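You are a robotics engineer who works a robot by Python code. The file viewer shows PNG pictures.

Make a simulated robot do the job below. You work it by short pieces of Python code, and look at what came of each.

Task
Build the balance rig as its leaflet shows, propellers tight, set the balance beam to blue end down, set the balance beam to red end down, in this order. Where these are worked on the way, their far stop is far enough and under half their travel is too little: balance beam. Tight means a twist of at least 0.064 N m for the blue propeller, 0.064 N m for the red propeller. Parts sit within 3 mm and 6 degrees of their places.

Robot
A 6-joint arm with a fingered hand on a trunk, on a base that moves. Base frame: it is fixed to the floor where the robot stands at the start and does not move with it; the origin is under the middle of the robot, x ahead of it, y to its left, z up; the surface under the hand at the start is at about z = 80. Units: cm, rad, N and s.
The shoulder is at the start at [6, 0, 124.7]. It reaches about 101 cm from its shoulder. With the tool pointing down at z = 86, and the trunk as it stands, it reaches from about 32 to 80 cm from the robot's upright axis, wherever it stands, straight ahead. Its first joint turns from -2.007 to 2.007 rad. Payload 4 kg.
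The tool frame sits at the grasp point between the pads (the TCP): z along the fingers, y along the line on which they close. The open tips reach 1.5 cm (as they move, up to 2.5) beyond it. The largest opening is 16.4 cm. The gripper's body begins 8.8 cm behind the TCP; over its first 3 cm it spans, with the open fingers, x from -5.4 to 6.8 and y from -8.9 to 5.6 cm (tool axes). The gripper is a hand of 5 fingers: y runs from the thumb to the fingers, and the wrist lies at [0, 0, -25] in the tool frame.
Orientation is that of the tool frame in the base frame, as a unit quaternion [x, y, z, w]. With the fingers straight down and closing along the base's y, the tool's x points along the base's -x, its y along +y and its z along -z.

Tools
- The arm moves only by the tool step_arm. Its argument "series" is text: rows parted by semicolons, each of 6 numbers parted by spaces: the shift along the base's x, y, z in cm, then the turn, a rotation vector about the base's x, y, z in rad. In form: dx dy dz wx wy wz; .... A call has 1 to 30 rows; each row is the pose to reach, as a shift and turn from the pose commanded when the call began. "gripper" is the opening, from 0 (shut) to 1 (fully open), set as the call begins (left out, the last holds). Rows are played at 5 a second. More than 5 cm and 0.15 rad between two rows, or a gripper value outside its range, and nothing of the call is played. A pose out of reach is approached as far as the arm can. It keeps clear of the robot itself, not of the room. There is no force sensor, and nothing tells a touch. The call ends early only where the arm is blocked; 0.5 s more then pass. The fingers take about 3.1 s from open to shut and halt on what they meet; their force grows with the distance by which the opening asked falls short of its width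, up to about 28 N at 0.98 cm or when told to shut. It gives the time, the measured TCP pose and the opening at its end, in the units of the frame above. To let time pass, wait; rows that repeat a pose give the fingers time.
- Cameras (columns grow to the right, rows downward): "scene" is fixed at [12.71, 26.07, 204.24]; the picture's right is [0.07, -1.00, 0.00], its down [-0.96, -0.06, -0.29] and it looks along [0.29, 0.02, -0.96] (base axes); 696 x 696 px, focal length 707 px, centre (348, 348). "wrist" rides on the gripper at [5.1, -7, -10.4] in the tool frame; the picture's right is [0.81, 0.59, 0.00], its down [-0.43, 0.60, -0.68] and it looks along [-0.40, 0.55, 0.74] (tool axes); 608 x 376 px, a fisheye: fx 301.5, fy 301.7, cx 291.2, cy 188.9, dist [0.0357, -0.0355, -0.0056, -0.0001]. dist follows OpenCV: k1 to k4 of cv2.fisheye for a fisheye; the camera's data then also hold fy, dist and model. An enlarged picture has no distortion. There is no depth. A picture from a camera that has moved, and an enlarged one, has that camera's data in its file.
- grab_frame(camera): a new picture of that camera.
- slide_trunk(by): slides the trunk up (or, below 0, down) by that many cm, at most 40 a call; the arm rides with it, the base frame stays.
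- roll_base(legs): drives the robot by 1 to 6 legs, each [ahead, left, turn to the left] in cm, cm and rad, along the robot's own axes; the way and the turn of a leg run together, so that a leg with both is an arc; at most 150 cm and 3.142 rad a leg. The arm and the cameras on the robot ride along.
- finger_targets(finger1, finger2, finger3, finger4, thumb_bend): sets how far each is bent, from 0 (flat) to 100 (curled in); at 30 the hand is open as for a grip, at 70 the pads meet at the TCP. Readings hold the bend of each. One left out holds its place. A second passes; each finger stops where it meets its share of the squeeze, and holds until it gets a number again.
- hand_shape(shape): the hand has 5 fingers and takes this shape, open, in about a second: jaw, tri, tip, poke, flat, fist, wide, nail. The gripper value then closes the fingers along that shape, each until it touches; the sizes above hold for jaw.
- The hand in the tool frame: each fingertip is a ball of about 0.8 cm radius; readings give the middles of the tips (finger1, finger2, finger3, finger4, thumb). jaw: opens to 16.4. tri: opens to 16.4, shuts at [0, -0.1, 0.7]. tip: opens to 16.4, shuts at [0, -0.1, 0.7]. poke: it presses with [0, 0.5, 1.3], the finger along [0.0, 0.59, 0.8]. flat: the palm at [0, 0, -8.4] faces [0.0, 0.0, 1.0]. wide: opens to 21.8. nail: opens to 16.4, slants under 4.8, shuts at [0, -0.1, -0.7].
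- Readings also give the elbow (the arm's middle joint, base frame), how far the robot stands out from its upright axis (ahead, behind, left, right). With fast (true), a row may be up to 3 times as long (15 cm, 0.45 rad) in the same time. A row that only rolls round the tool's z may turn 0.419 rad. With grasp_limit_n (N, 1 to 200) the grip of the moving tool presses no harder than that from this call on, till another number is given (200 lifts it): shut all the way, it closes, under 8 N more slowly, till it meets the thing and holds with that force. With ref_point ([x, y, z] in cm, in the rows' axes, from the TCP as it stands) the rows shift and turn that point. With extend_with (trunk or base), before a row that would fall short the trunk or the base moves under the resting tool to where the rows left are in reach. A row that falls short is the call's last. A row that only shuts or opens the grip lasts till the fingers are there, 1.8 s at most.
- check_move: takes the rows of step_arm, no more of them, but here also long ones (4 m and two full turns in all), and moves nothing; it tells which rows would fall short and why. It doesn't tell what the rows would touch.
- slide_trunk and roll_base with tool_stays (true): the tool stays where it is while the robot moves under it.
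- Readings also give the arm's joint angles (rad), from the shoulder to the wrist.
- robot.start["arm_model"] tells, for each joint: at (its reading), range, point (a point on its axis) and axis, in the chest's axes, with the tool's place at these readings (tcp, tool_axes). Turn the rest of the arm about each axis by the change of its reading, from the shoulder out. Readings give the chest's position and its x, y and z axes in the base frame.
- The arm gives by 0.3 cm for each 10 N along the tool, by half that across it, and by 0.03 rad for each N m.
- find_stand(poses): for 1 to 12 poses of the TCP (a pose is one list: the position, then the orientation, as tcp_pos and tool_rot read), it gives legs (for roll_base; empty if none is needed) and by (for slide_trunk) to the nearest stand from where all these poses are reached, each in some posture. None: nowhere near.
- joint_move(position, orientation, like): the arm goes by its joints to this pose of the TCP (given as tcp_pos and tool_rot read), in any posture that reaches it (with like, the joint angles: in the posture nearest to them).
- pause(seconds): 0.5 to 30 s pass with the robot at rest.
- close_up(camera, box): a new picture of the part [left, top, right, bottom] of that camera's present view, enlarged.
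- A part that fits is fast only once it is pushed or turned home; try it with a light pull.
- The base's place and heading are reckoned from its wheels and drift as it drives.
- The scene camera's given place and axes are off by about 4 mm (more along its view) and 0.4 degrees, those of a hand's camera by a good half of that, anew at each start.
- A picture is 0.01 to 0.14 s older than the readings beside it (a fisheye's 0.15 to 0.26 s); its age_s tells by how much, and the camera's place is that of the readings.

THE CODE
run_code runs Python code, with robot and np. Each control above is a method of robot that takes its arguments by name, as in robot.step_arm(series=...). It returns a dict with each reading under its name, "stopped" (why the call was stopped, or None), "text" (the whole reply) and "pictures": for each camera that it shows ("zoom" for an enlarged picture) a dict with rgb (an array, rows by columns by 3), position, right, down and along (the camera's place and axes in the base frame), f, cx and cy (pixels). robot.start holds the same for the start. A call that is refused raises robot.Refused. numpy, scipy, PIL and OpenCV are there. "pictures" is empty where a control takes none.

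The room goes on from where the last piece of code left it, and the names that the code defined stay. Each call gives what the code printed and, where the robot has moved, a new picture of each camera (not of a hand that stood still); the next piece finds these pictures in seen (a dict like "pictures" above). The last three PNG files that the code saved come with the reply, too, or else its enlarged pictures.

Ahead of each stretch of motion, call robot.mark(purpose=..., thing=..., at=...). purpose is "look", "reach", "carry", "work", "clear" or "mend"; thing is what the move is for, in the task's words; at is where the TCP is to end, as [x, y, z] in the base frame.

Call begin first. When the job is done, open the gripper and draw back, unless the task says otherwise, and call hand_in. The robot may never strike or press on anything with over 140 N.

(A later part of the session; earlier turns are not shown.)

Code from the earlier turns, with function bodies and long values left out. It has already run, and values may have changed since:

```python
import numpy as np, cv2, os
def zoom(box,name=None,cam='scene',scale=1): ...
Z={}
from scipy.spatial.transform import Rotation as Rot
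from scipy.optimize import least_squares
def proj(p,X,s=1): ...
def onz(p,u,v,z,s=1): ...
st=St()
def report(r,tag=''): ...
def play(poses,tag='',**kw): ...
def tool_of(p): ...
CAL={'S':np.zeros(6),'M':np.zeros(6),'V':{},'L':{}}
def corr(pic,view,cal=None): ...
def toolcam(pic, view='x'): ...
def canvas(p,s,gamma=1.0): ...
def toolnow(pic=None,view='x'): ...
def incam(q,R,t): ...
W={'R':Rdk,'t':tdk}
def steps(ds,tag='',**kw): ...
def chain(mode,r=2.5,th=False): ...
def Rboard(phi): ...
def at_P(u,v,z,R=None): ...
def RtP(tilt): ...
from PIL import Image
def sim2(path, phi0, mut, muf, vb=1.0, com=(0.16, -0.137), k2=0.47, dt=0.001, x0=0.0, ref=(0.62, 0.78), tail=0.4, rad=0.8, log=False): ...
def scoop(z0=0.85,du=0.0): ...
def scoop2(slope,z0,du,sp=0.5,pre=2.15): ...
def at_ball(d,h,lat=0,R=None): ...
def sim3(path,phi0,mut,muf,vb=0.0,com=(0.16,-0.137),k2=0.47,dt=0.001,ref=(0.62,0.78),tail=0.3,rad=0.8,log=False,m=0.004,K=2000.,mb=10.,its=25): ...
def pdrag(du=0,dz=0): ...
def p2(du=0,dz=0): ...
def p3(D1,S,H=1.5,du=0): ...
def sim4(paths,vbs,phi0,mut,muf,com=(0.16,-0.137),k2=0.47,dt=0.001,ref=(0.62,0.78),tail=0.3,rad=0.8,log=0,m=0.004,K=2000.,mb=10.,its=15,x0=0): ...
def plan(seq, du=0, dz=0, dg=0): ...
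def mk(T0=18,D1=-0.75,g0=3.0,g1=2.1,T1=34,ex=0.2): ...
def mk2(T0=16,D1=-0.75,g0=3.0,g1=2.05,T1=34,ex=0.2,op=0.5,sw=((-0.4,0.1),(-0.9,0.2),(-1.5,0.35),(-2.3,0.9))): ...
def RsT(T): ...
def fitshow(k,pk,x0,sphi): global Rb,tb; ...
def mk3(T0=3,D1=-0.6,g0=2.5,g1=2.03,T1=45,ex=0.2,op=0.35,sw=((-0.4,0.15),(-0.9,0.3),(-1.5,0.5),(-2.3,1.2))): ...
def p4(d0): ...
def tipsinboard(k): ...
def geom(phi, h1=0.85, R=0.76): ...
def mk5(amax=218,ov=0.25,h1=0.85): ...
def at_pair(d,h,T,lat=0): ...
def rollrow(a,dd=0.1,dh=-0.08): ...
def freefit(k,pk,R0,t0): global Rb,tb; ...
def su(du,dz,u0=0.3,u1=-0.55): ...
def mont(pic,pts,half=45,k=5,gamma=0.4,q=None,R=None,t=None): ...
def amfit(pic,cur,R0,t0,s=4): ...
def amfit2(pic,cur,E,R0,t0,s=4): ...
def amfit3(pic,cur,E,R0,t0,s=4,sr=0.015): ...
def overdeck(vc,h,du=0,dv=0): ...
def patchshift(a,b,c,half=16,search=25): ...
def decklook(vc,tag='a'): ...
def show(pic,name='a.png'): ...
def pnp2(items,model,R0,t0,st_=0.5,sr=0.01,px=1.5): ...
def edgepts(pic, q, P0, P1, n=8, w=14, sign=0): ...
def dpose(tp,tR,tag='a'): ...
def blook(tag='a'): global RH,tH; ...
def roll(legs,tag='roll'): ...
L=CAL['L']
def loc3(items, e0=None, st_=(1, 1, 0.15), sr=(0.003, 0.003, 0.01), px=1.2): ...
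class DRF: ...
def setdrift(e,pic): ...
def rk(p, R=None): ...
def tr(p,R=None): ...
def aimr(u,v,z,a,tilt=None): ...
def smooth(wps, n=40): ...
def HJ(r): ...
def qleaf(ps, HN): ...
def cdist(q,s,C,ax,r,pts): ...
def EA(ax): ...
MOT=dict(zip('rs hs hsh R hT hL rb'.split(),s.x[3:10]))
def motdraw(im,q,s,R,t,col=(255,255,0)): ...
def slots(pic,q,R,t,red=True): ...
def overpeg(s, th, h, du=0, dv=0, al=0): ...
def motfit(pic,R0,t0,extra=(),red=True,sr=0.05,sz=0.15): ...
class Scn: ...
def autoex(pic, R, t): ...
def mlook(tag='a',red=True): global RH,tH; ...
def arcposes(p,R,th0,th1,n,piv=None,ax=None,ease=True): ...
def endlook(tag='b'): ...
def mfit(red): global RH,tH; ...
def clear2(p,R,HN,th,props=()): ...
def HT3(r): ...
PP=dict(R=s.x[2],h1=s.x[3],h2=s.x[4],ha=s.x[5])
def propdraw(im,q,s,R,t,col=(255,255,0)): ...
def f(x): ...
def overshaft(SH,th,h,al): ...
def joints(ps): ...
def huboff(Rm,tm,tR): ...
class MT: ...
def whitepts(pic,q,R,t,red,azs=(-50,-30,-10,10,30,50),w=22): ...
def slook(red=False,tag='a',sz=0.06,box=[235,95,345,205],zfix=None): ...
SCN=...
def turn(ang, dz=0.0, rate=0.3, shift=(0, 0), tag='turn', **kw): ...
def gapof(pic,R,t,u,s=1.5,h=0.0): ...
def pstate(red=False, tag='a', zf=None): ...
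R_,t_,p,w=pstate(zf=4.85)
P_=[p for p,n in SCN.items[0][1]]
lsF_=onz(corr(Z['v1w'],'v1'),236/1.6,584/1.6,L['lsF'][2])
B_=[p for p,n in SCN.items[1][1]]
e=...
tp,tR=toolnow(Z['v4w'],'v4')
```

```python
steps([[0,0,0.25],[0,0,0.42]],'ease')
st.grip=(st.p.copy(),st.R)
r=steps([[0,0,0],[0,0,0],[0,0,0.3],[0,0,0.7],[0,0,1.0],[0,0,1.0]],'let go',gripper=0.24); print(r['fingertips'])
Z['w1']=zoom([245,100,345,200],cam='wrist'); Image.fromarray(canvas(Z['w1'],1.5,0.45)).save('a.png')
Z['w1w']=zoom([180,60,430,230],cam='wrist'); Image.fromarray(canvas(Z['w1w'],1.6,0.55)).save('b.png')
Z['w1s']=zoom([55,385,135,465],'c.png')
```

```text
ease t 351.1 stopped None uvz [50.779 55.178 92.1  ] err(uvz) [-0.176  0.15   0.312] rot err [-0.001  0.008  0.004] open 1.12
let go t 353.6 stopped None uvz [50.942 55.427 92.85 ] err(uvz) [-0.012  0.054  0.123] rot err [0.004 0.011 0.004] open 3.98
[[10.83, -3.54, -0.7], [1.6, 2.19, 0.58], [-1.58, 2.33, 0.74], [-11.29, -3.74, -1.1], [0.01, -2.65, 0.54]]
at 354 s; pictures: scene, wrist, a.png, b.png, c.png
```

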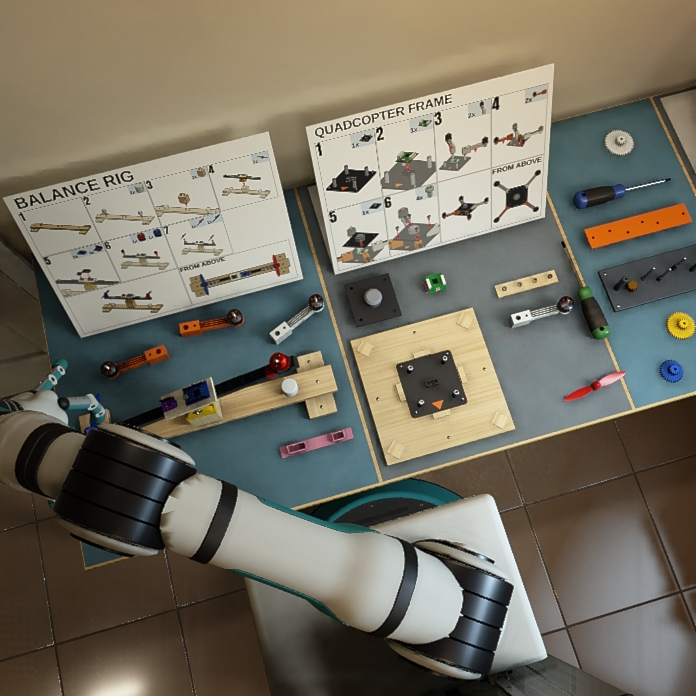

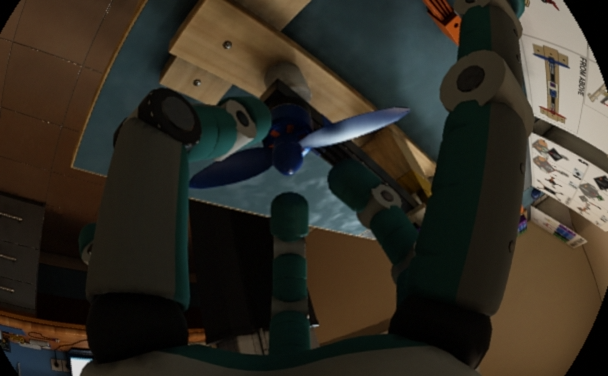

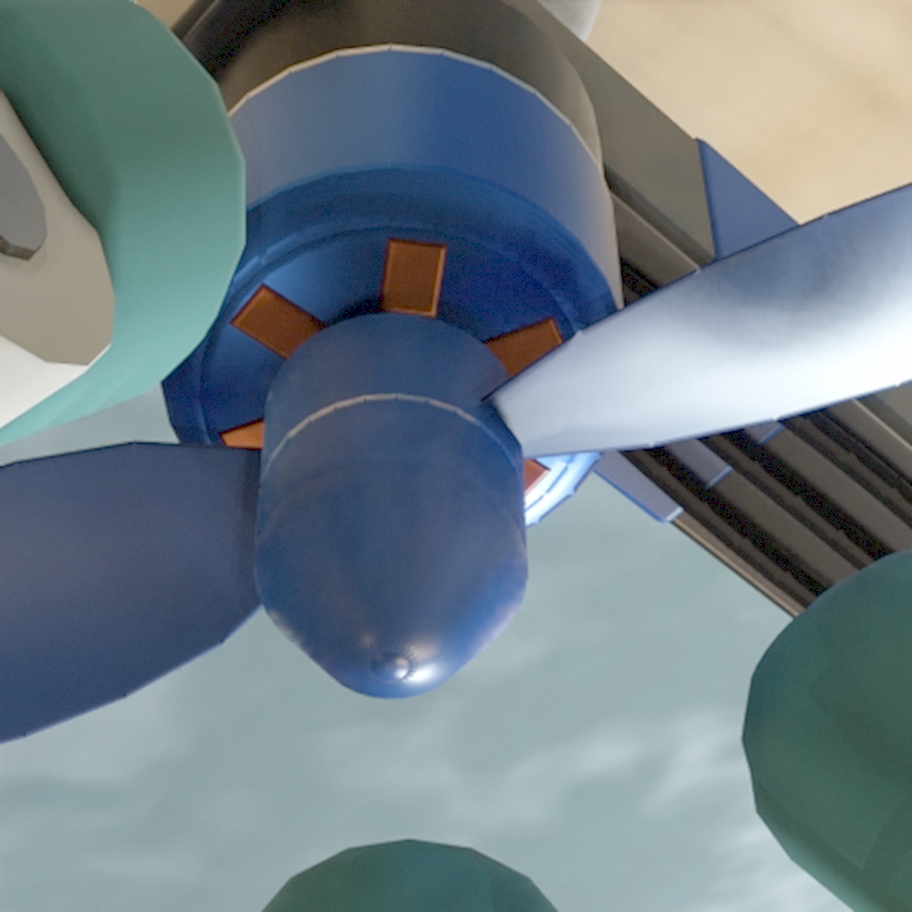

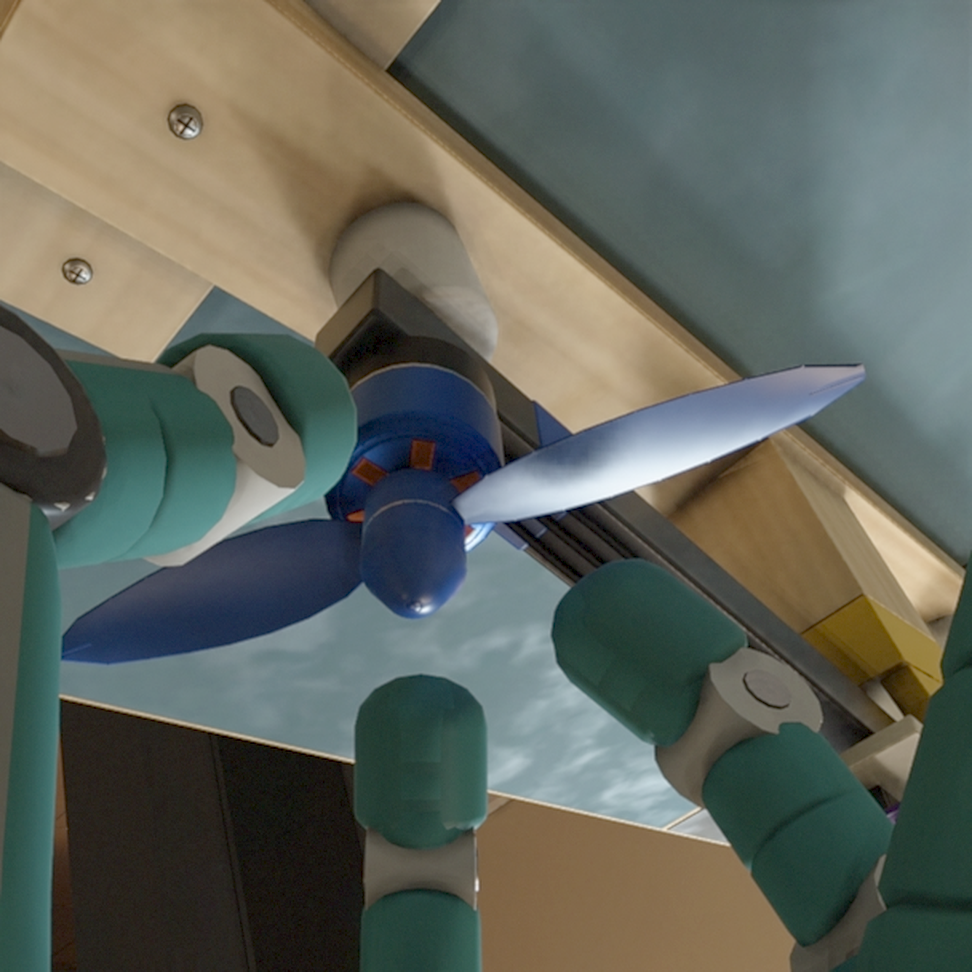

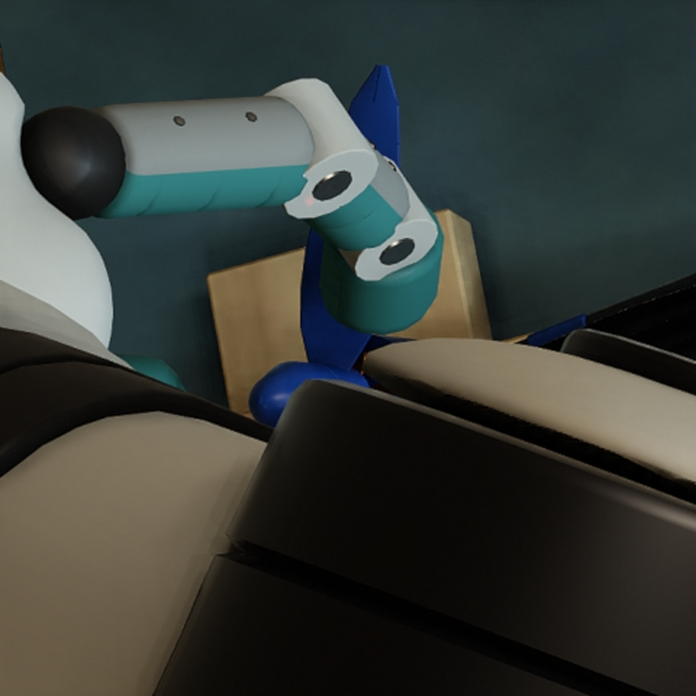

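```python
def freefit(pic,red,apex=None,bottom=None,s=1.5,tag='a'):
    q=toolcam(pic); tp,tR=tool_of(pic); R0,t0=tR.inv()*MT.R,tR.inv().apply(MT.C-tp)
    best=max([(len(slots(pic,q,R0,t0+[a,b,0],red))-0.1*np.hypot(a,b),a,b) for a in np.arange(-0.4,0.41,0.2) for b in np.arange(-0.4,0.41,0.2)]); t0=t0+[best[1],best[2],0]
    R,t=motfit(pic,R0,t0,[],red,sr=0.003,sz=0.1); ex=whitepts(pic,q,R,t,red,w=9); R,t=motfit(pic,R0,t0+(t-t0)*[1,1,0],ex,red,sr=0.004,sz=0.1)
    ax=R.apply([0,0,1.]); toc=q['position']-t; er=toc-ax*(toc@ax); er/=np.linalg.norm(er)
    g=cv2.GaussianBlur(pic['rgb'].astype(np.float32),(0,0),0.9)[...,1 if red else 0]; gs=np.arange(-0.2,0.6,0.004); sc_=[]
    for gg in gs:
        P=np.array([t+ax*(MOT['hs']+gg+PP['h1'])+Rot.from_rotvec(ax*a).apply(er)*PP['R'] for a in np.radians(np.arange(-35,36,2))]); uv=proj(q,P).astype(np.float32)
        f=lambda dy:cv2.remap(g,uv[None,:,0],uv[None,:,1]+dy,cv2.INTER_CUBIC)[0]; sc_.append(np.median(f(0)-0.5*(f(-3.5)+f(3.5))))
    gap=gs[int(np.argmax(sc_))]; print('GAP by seam %.3f (score %.1f)'%(gap,max(sc_)))
    if bottom is not None: print('by bottom edge',gapof(pic,R,t,bottom,s))
    if apex is not None:
        s_=least_squares(lambda x:proj(q,t+ax*(MOT['hs']+x[0]+PP['ha'])+np.cross(ax,er)*x[1],s)-apex,[0.3,0]); print('by apex (gap, side)',s_.x)
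    im=canvas(pic,1.5,0.45); motdraw(im,q,1.5,R,t); propdraw(im,q,1.5,R,t+ax*(MOT['hs']+gap),(0,255,0)); Image.fromarray(im).save(tag+'.png'); return R,t,gap
R_,t_,g=freefit(Z['w1'],False,(392,665),(395,312))
def bladeaz(w,R,t,gap,u,s=1.6):
    q=toolcam(w); ax=R.apply([0,0,1.]); qq=incam(q,R,t); P=onz(qq,u[0]/s,u[1]/s,MOT['hs']+gap+0.42); d=R.apply(np.r_[P[:2],0]); print('tip r',np.hypot(*P[:2]),'delta deg',np.degrees(np.arctan2(d[1],d[0])),'on motor',np.degrees(np.arctan2(P[1],P[0])))
bladeaz(Z['w1w'],R_,t_,g,(865,372))
```

```text
motor ['B', 'C', 'D'] t [-0.053 -0.134  5.308] axis [ 0.     0.009 -1.   ] res [ 1.9 -0.3  0.2 -1.9 -2.1  2.2] sd [0.022 0.031 0.059 0.003 0.003 0.003]
motor ['B', 'C', 'D'] t [-0.131 -0.012  5.491] axis [ 0.003  0.001 -1.   ] res [ 4.1  0.7  0.2 -0.7 -3.4  2.7  1.1 -0.9 -0.7 -1.1 -1.1] sd [0.012 0.018 0.041 0.003 0.003 0.003]
GAP by seam 0.328 (score 28.7)
by bottom edge 0.2671983696013357
by apex (gap, side) [0.303 0.003]
tip r 6.361127138085114 delta deg 13.087438173092297 on motor -12.142834951333992
at 354 s; pictures: a.png
```

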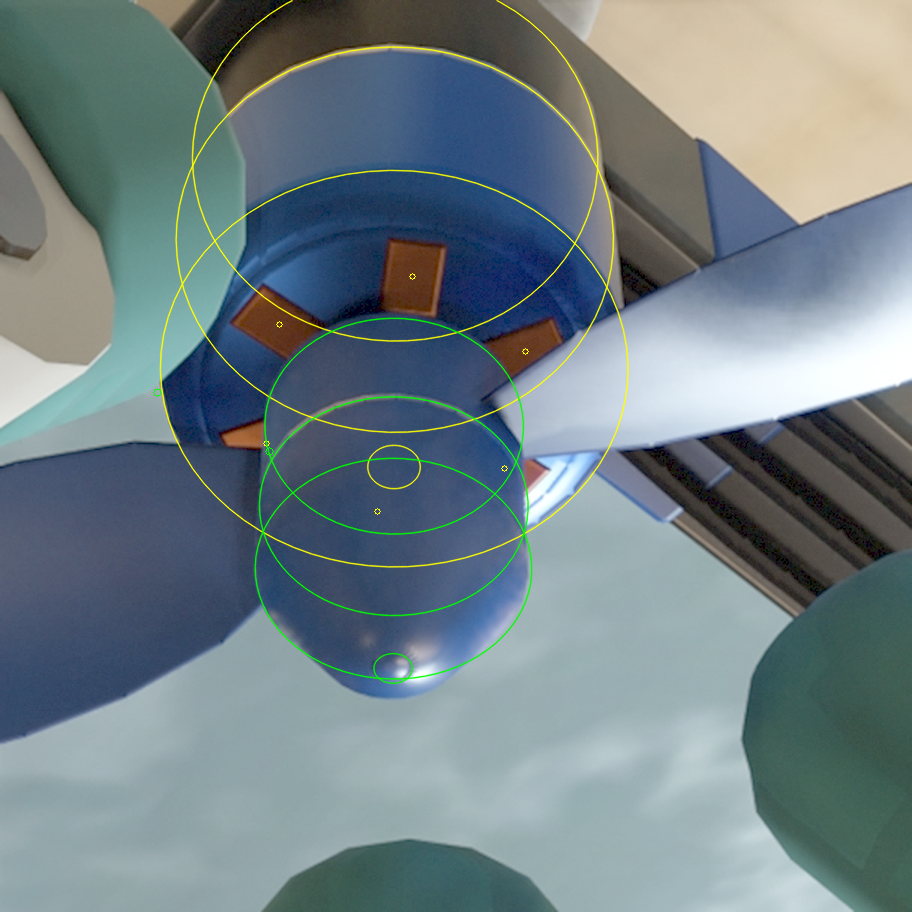

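```python
def back(ang,up=0.4,down=-0.72,rate=0.4,tag='back'):
    n=int(np.ceil(ang/rate)); vel=np.minimum(1,np.minimum((np.arange(n+2)+1)/2.0,(n+2-np.arange(n+2))/2.0)); s=np.cumsum(vel)/vel.sum()
    p0,R0=st.p.copy(),st.R; nn=W['R'].apply([0,0,1.])
    ps=[(p0+nn*up*min(1,(i+1)/2),R0*Rot.from_rotvec([0,0,-ang*a])) for i,a in enumerate(s)]
    ps+=[(p0+nn*(up+(down-up)*a),ps[-1][1]) for a in(0.4,0.8,1.0)]
    if ang>3.0:
        k=len(s)//2; play(ps[:k],tag); return play(ps[k:],tag)
    return play(ps,tag)
try: r=back(5.72)
except robot.Refused as ex: print('refused',ex); r=back(5.72,rate=0.33)
print(r['joint angles'])
Z['w2']=zoom([245,100,345,200],cam='wrist'); R_,t_,g=freefit(Z['w2'],False)
```

```text
refused row 1 steps farther than a row can; nothing moved
Traceback (most recent call last):
  File "code332", line 10, in <module>
    except robot.Refused as ex: print('refused',ex); r=back(5.72,rate=0.33)
                                                       ~~~~^^^^^^^^^^^^^^^^
  File "code332", line 7, in back
    k=len(s)//2; play(ps[:k],tag); return play(ps[k:],tag)
                 ~~~~^^^^^^^^^^^^
  File "code11", line 42, in play
    r=robot.step_arm(series=ser(ch),**kw); kw={a:b for a,b in kw.items() if a not in('gripper',)}
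Refused: row 2 steps farther than a row can; nothing moved
at 354 s; pictures: scene, wrist
```

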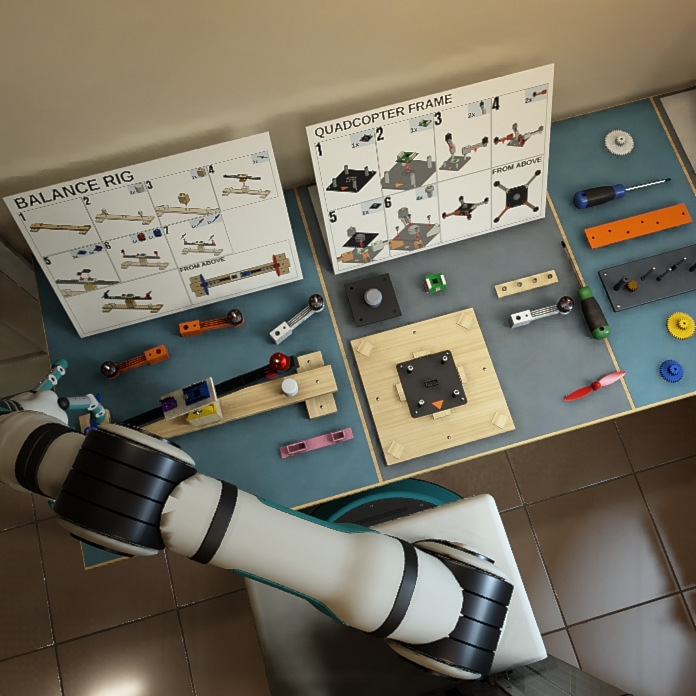

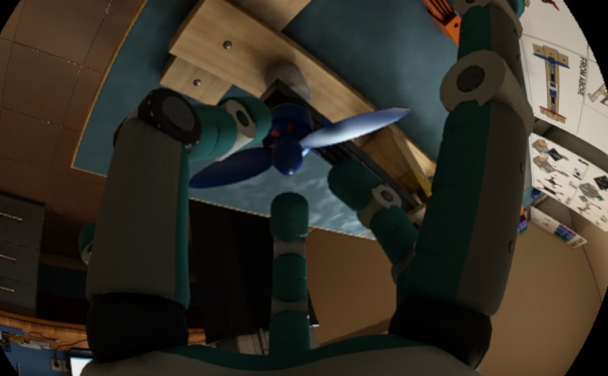

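```python
def rollrows(ang,rate,pre=(),post=(),dz=0.0,endslow=True):
    # rows as (shift along the normal, roll about the tool's z), unwrapped
    n=int(np.ceil(abs(ang)/rate)); m=n+2; vel=np.minimum(1,np.minimum((np.arange(m)+1)/2.0,(m-np.arange(m))/(3.0 if endslow else 2.0)))
    while abs(ang)/vel.sum()>rate: m+=1; vel=np.minimum(1,np.minimum((np.arange(m)+1)/2.0,(m-np.arange(m))/(3.0 if endslow else 2.0)))
    s=np.cumsum(vel)/vel.sum(); z0=pre[-1] if pre else 0.0
    return [(z,0.0) for z in pre]+[(z0+dz*a,ang*a) for a in s]+[(z,ang) for z in post]
def rowtext(rows):
    nn=W['R'].apply([0,0,1.]); az=st.R.apply([0,0,1.]); return '; '.join(' '.join('%.4f'%x for x in np.r_[nn*z,az*a]) for z,a in rows)
def dorows(rows,tag='',**kw):
    r=robot.step_arm(series=rowtext(rows),**kw); z,a=rows[-1]
    st.p=st.p+W['R'].apply([0,0,z]); st.R=st.R*Rot.from_rotvec([0,0,a]); report(r,tag); print('joint',r['joint angles'][-1],'err in beam axes',W['R'].inv().apply(np.array(r['tcp_pos'])-st.p))
    if r['stopped']: print(r['text'])
    return r
rows=rollrows(-5.72,0.39,pre=(0.4,),post=(0.0,-0.5,-0.72)); print(len(rows)); print(robot.check_move(series=rowtext(rows))['text'])
```

```text
21
every row is in reach
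fingertips at the last pose, as now bent (base frame): [[40.5, 68.4, 94.6], [30.0, 66.5, 92.6], [27.1, 67.5, 91.8], [20.7, 76.9, 89.6], [30.6, 71.3, 91.0]]
at 354 s; pictures: scene, wrist
```

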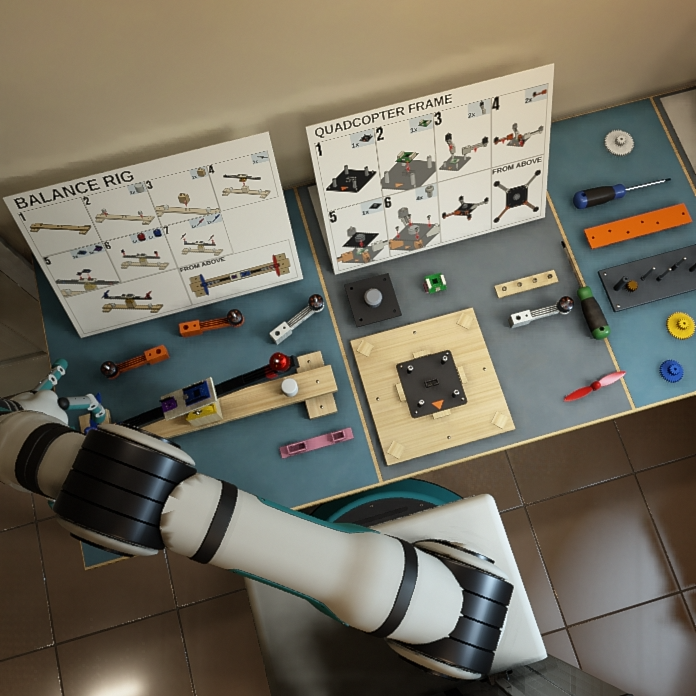

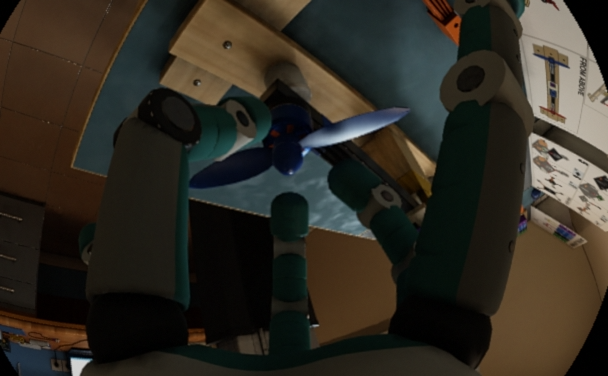

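```python
r=dorows(rows,'back')
Z['w2']=zoom([245,100,345,200],cam='wrist'); R_,t_,g=freefit(Z['w2'],False)
Z['w2w']=zoom([180,40,430,230],cam='wrist'); Image.fromarray(canvas(Z['w2w'],1.6,0.55)).save('b.png')
```

```text
back t 358.3 stopped None uvz [50.859 55.223 92.26 ] err(uvz) [-0.096  0.099  0.209] rot err [0.001 0.005 0.008] open 3.98
joint -2.878 err in beam axes [-0.096  0.021  0.23 ]
motor ['B', 'C', 'E'] t [ 0.226 -0.309  4.301] axis [ 0.005  0.007 -1.   ] res [ 2.6  0.5  1.  -1.7 -3.7  1.1] sd [0.03  0.013 0.047 0.003 0.003 0.003]
motor [] t [ 0.226 -0.309  4.908] axis [ 0.005  0.006 -1.   ] res [] sd [0.3   0.3   0.1   0.004 0.004 0.004]
GAP by seam 0.132 (score 0.6)
at 358 s; pictures: scene, wrist, a.png, b.png
```

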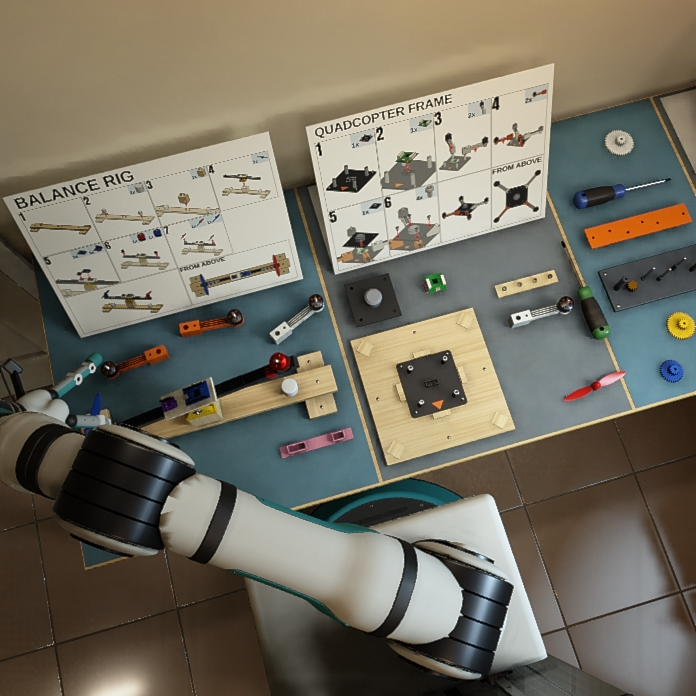

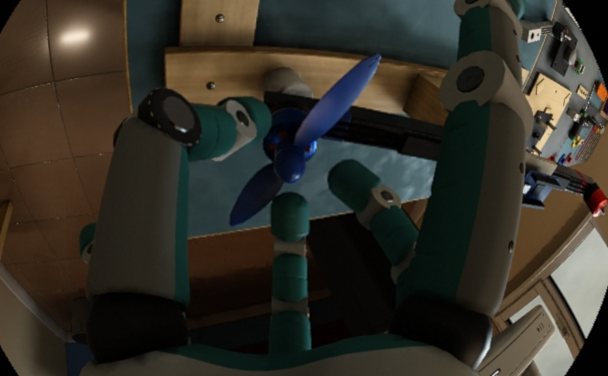

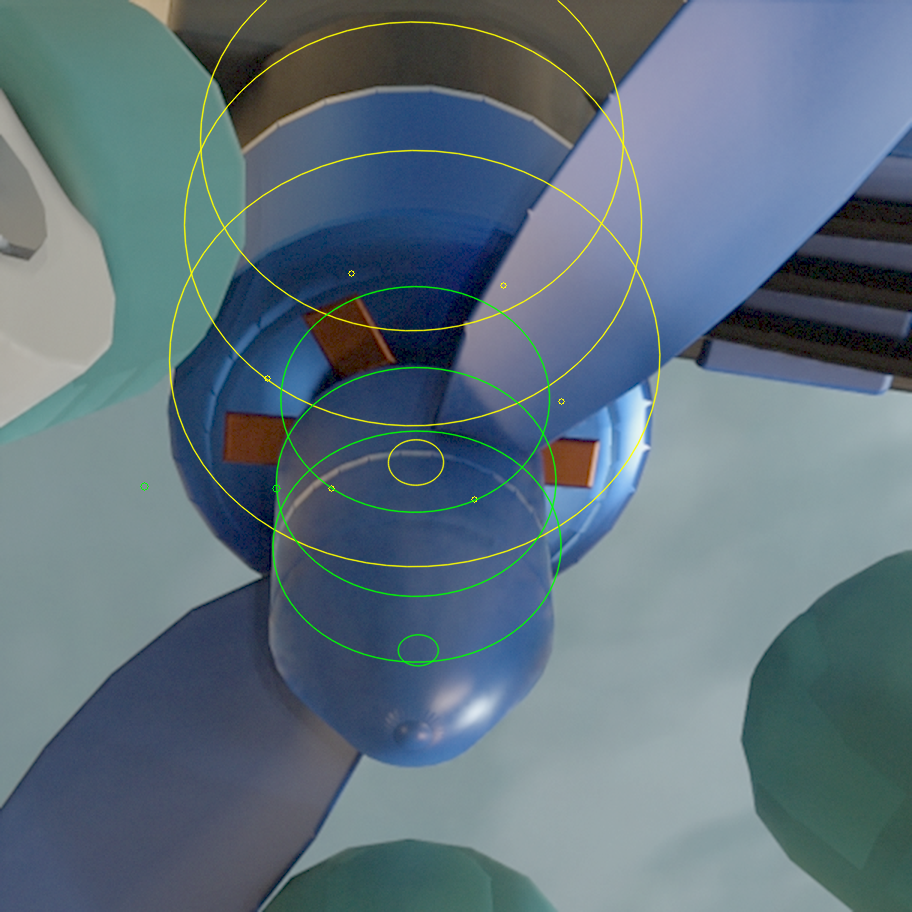

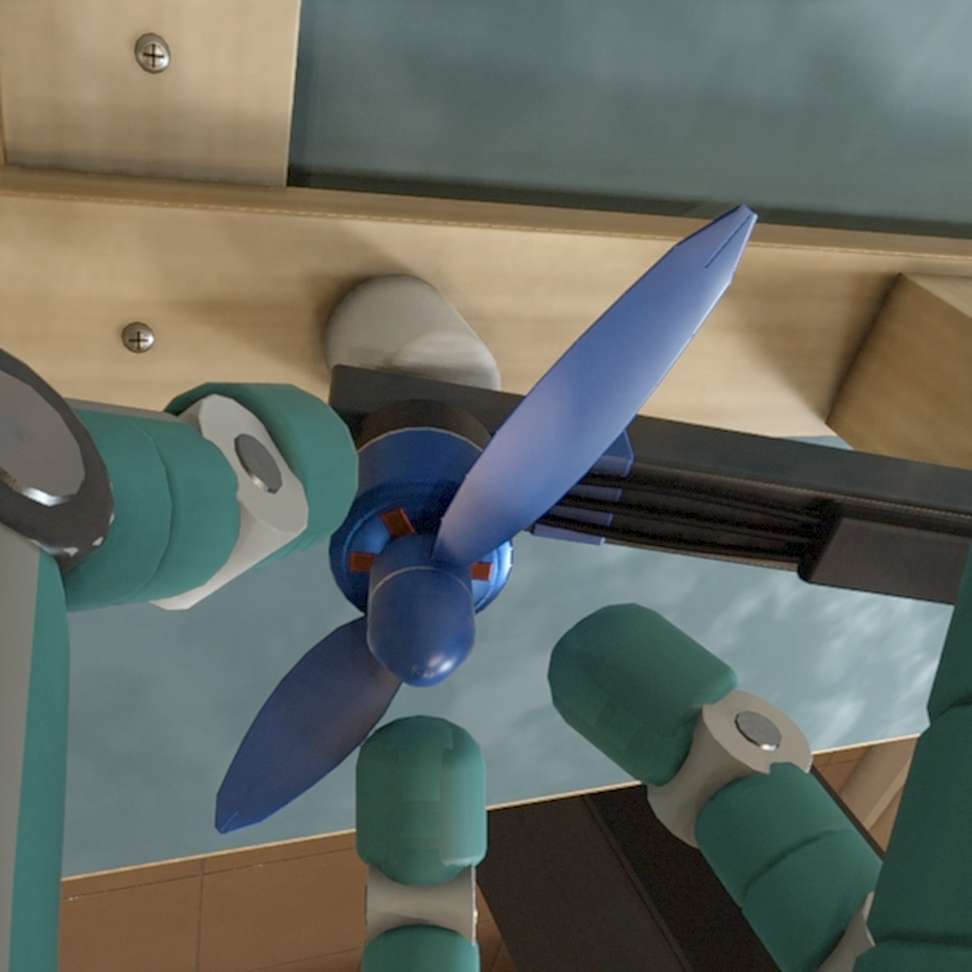

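```python
r=dorows([(0,0)]*4,'grip',gripper=0.0); print(r['fingertips'])
Z['w3']=zoom([245,100,345,200],cam='wrist'); Z['w3w']=zoom([180,40,430,230],cam='wrist')
r=dorows(rollrows(2.85,0.35,pre=(-0.15,),dz=-0.05),'turn'); print(r['fingertips'])
Z['w4']=zoom([245,100,345,200],cam='wrist'); Z['w4w']=zoom([180,40,430,230],cam='wrist')
Image.fromarray(np.hstack([canvas(Z['w3'],1.4,0.45),canvas(Z['w4'],1.4,0.45)])).save('a.png'); Image.fromarray(np.hstack([canvas(Z['w3w'],1.4,0.55),canvas(Z['w4w'],1.4,0.55)])).save('b.png')
```

```text
grip t 361.0 stopped None uvz [50.738 55.33  92.15 ] err(uvz) [-0.217  0.206  0.099] rot err [0.    0.008 0.007] open 1.08
joint -2.88 err in beam axes [-0.217  0.159  0.164]
[[9.61, -3.13, 0.25], [0.73, 1.06, 0.65], [-0.69, 1.09, 0.61], [-9.35, -2.95, 0.3], [-0.01, -1.2, 0.61]]
turn t 363.9 stopped None uvz [50.896 55.21  92.17 ] err(uvz) [-0.058  0.155  0.306] rot err [-0.004 -0.002  0.005] open 1.09
joint -0.019 err in beam axes [-0.058  0.039  0.341]
[[9.09, -3.04, 0.42], [0.79, 0.99, 0.63], [-0.58, 1.03, 0.63], [-8.87, -2.91, 0.47], [-0.06, -1.37, 0.61]]
at 364 s; pictures: scene, wrist, a.png, b.png
```

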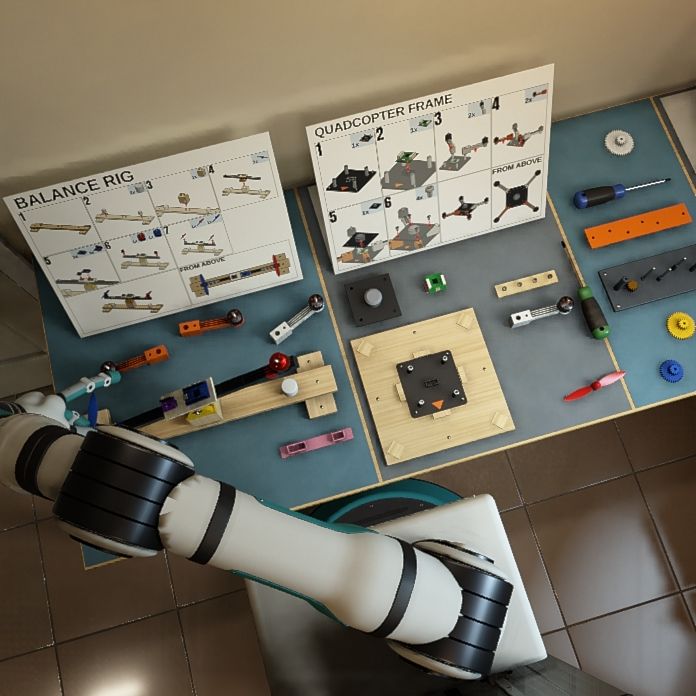

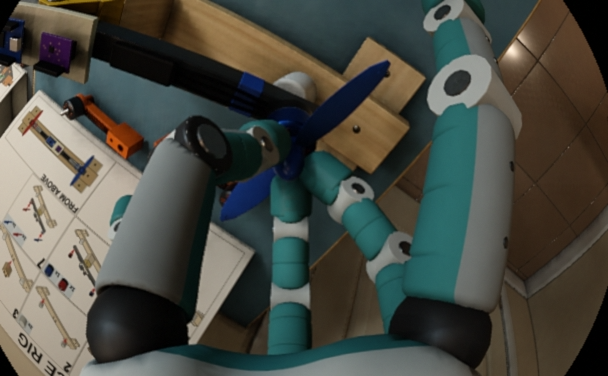

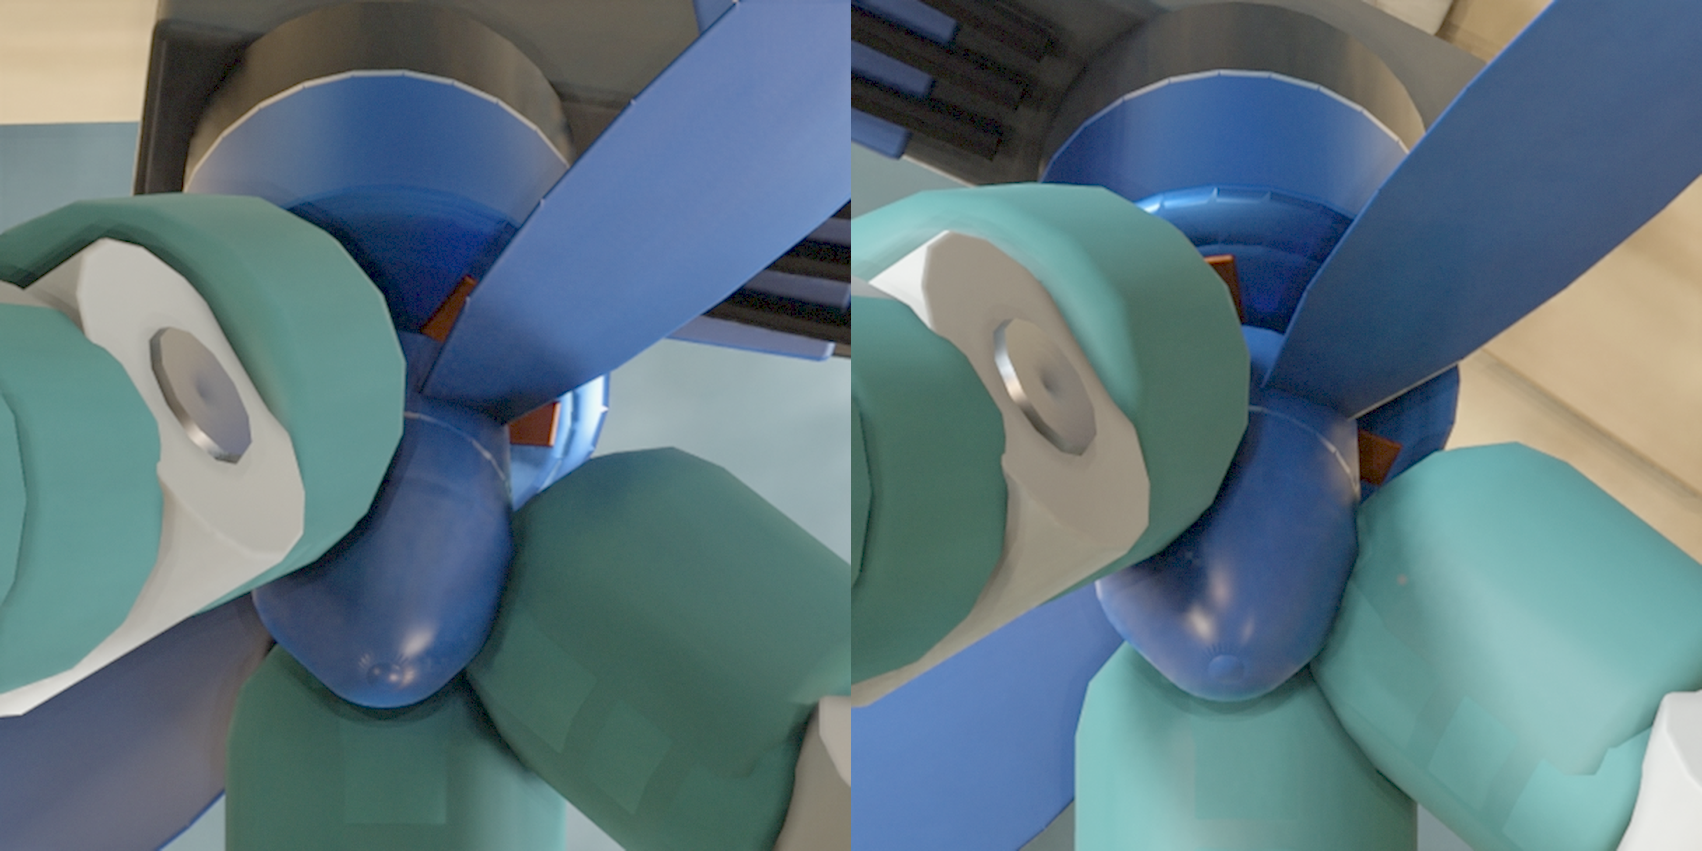

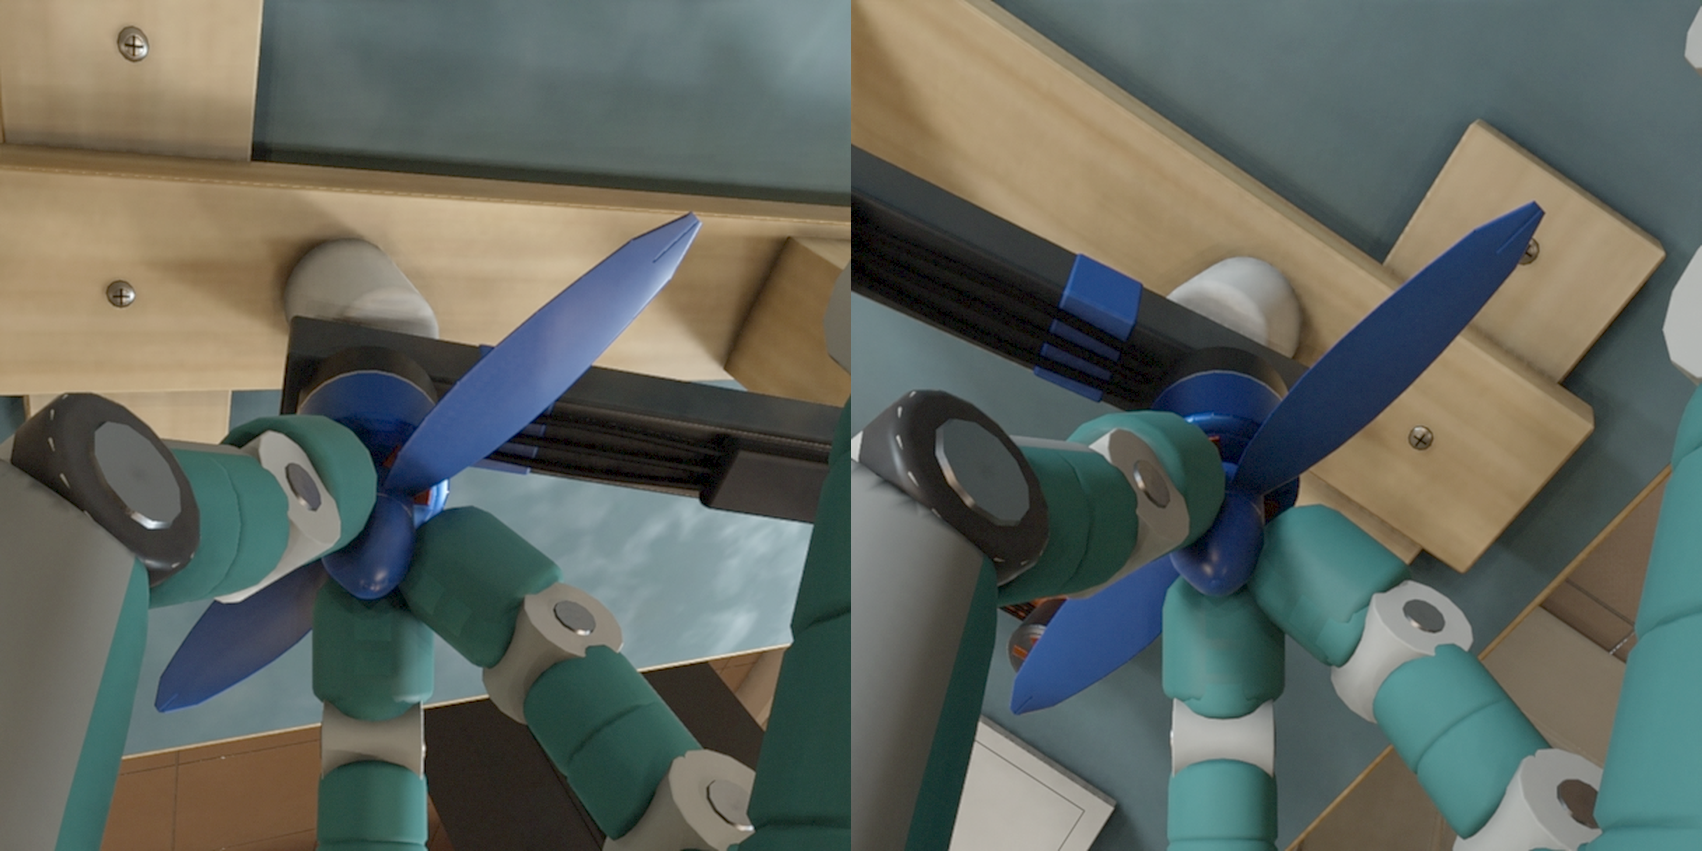

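```python
r=dorows(rollrows(2.86,0.35,dz=-0.05),'turn'); print(r['fingertips'])
Z['w5']=zoom([245,100,345,200],cam='wrist'); Z['w5w']=zoom([180,40,430,230],cam='wrist')
r=dorows([(z,0) for z in(0.1,0.1,0.1,0.4,0.8,1.2,1.35,1.35)],'let go',gripper=0.24)
Z['w6']=zoom([245,100,345,200],cam='wrist'); Z['w6w']=zoom([180,40,430,230],cam='wrist')
R_,t_,g=freefit(Z['w6'],False,tag='c')
Image.fromarray(np.hstack([canvas(Z['w5'],1.4,0.45),canvas(Z['w6'],1.4,0.45)])).save('a.png'); Image.fromarray(np.hstack([canvas(Z['w5w'],1.4,0.55),canvas(Z['w6w'],1.4,0.55)])).save('b.png')
```

```text
turn t 366.5 stopped None uvz [50.859 55.106 91.99 ] err(uvz) [-0.095  0.068  0.173] rot err [0.001 0.007 0.002] open 1.09
joint 2.834 err in beam axes [-0.095  0.004  0.186]
[[9.09, -3.04, 0.42], [0.62, 1.02, 0.64], [-0.65, 1.05, 0.55], [-8.87, -2.91, 0.47], [-0.06, -1.37, 0.61]]
let go t 369.2 stopped None uvz [51.018 55.581 93.22 ] err(uvz) [0.064 0.076 0.137] rot err [0.    0.007 0.011] open 4.03
joint 2.824 err in beam axes [0.064 0.024 0.154]
motor ['B', 'C'] t [-0.048 -0.159  5.781] axis [ 0.003  0.005 -1.   ] res [ 1.8 -0.6 -1.8  0.5] sd [0.029 0.039 0.081 0.003 0.003 0.003]
motor ['B', 'C'] t [-0.12  -0.04   5.967] axis [ 0.003 -0.003 -1.   ] res [ 3.6  0.1 -2.   1.8  0.8 -0.5 -2.5] sd [0.015 0.022 0.052 0.004 0.004 0.004]
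GAP by seam 0.260 (score 28.4)
at 369 s; pictures: scene, wrist, c.png, a.png, b.png
```

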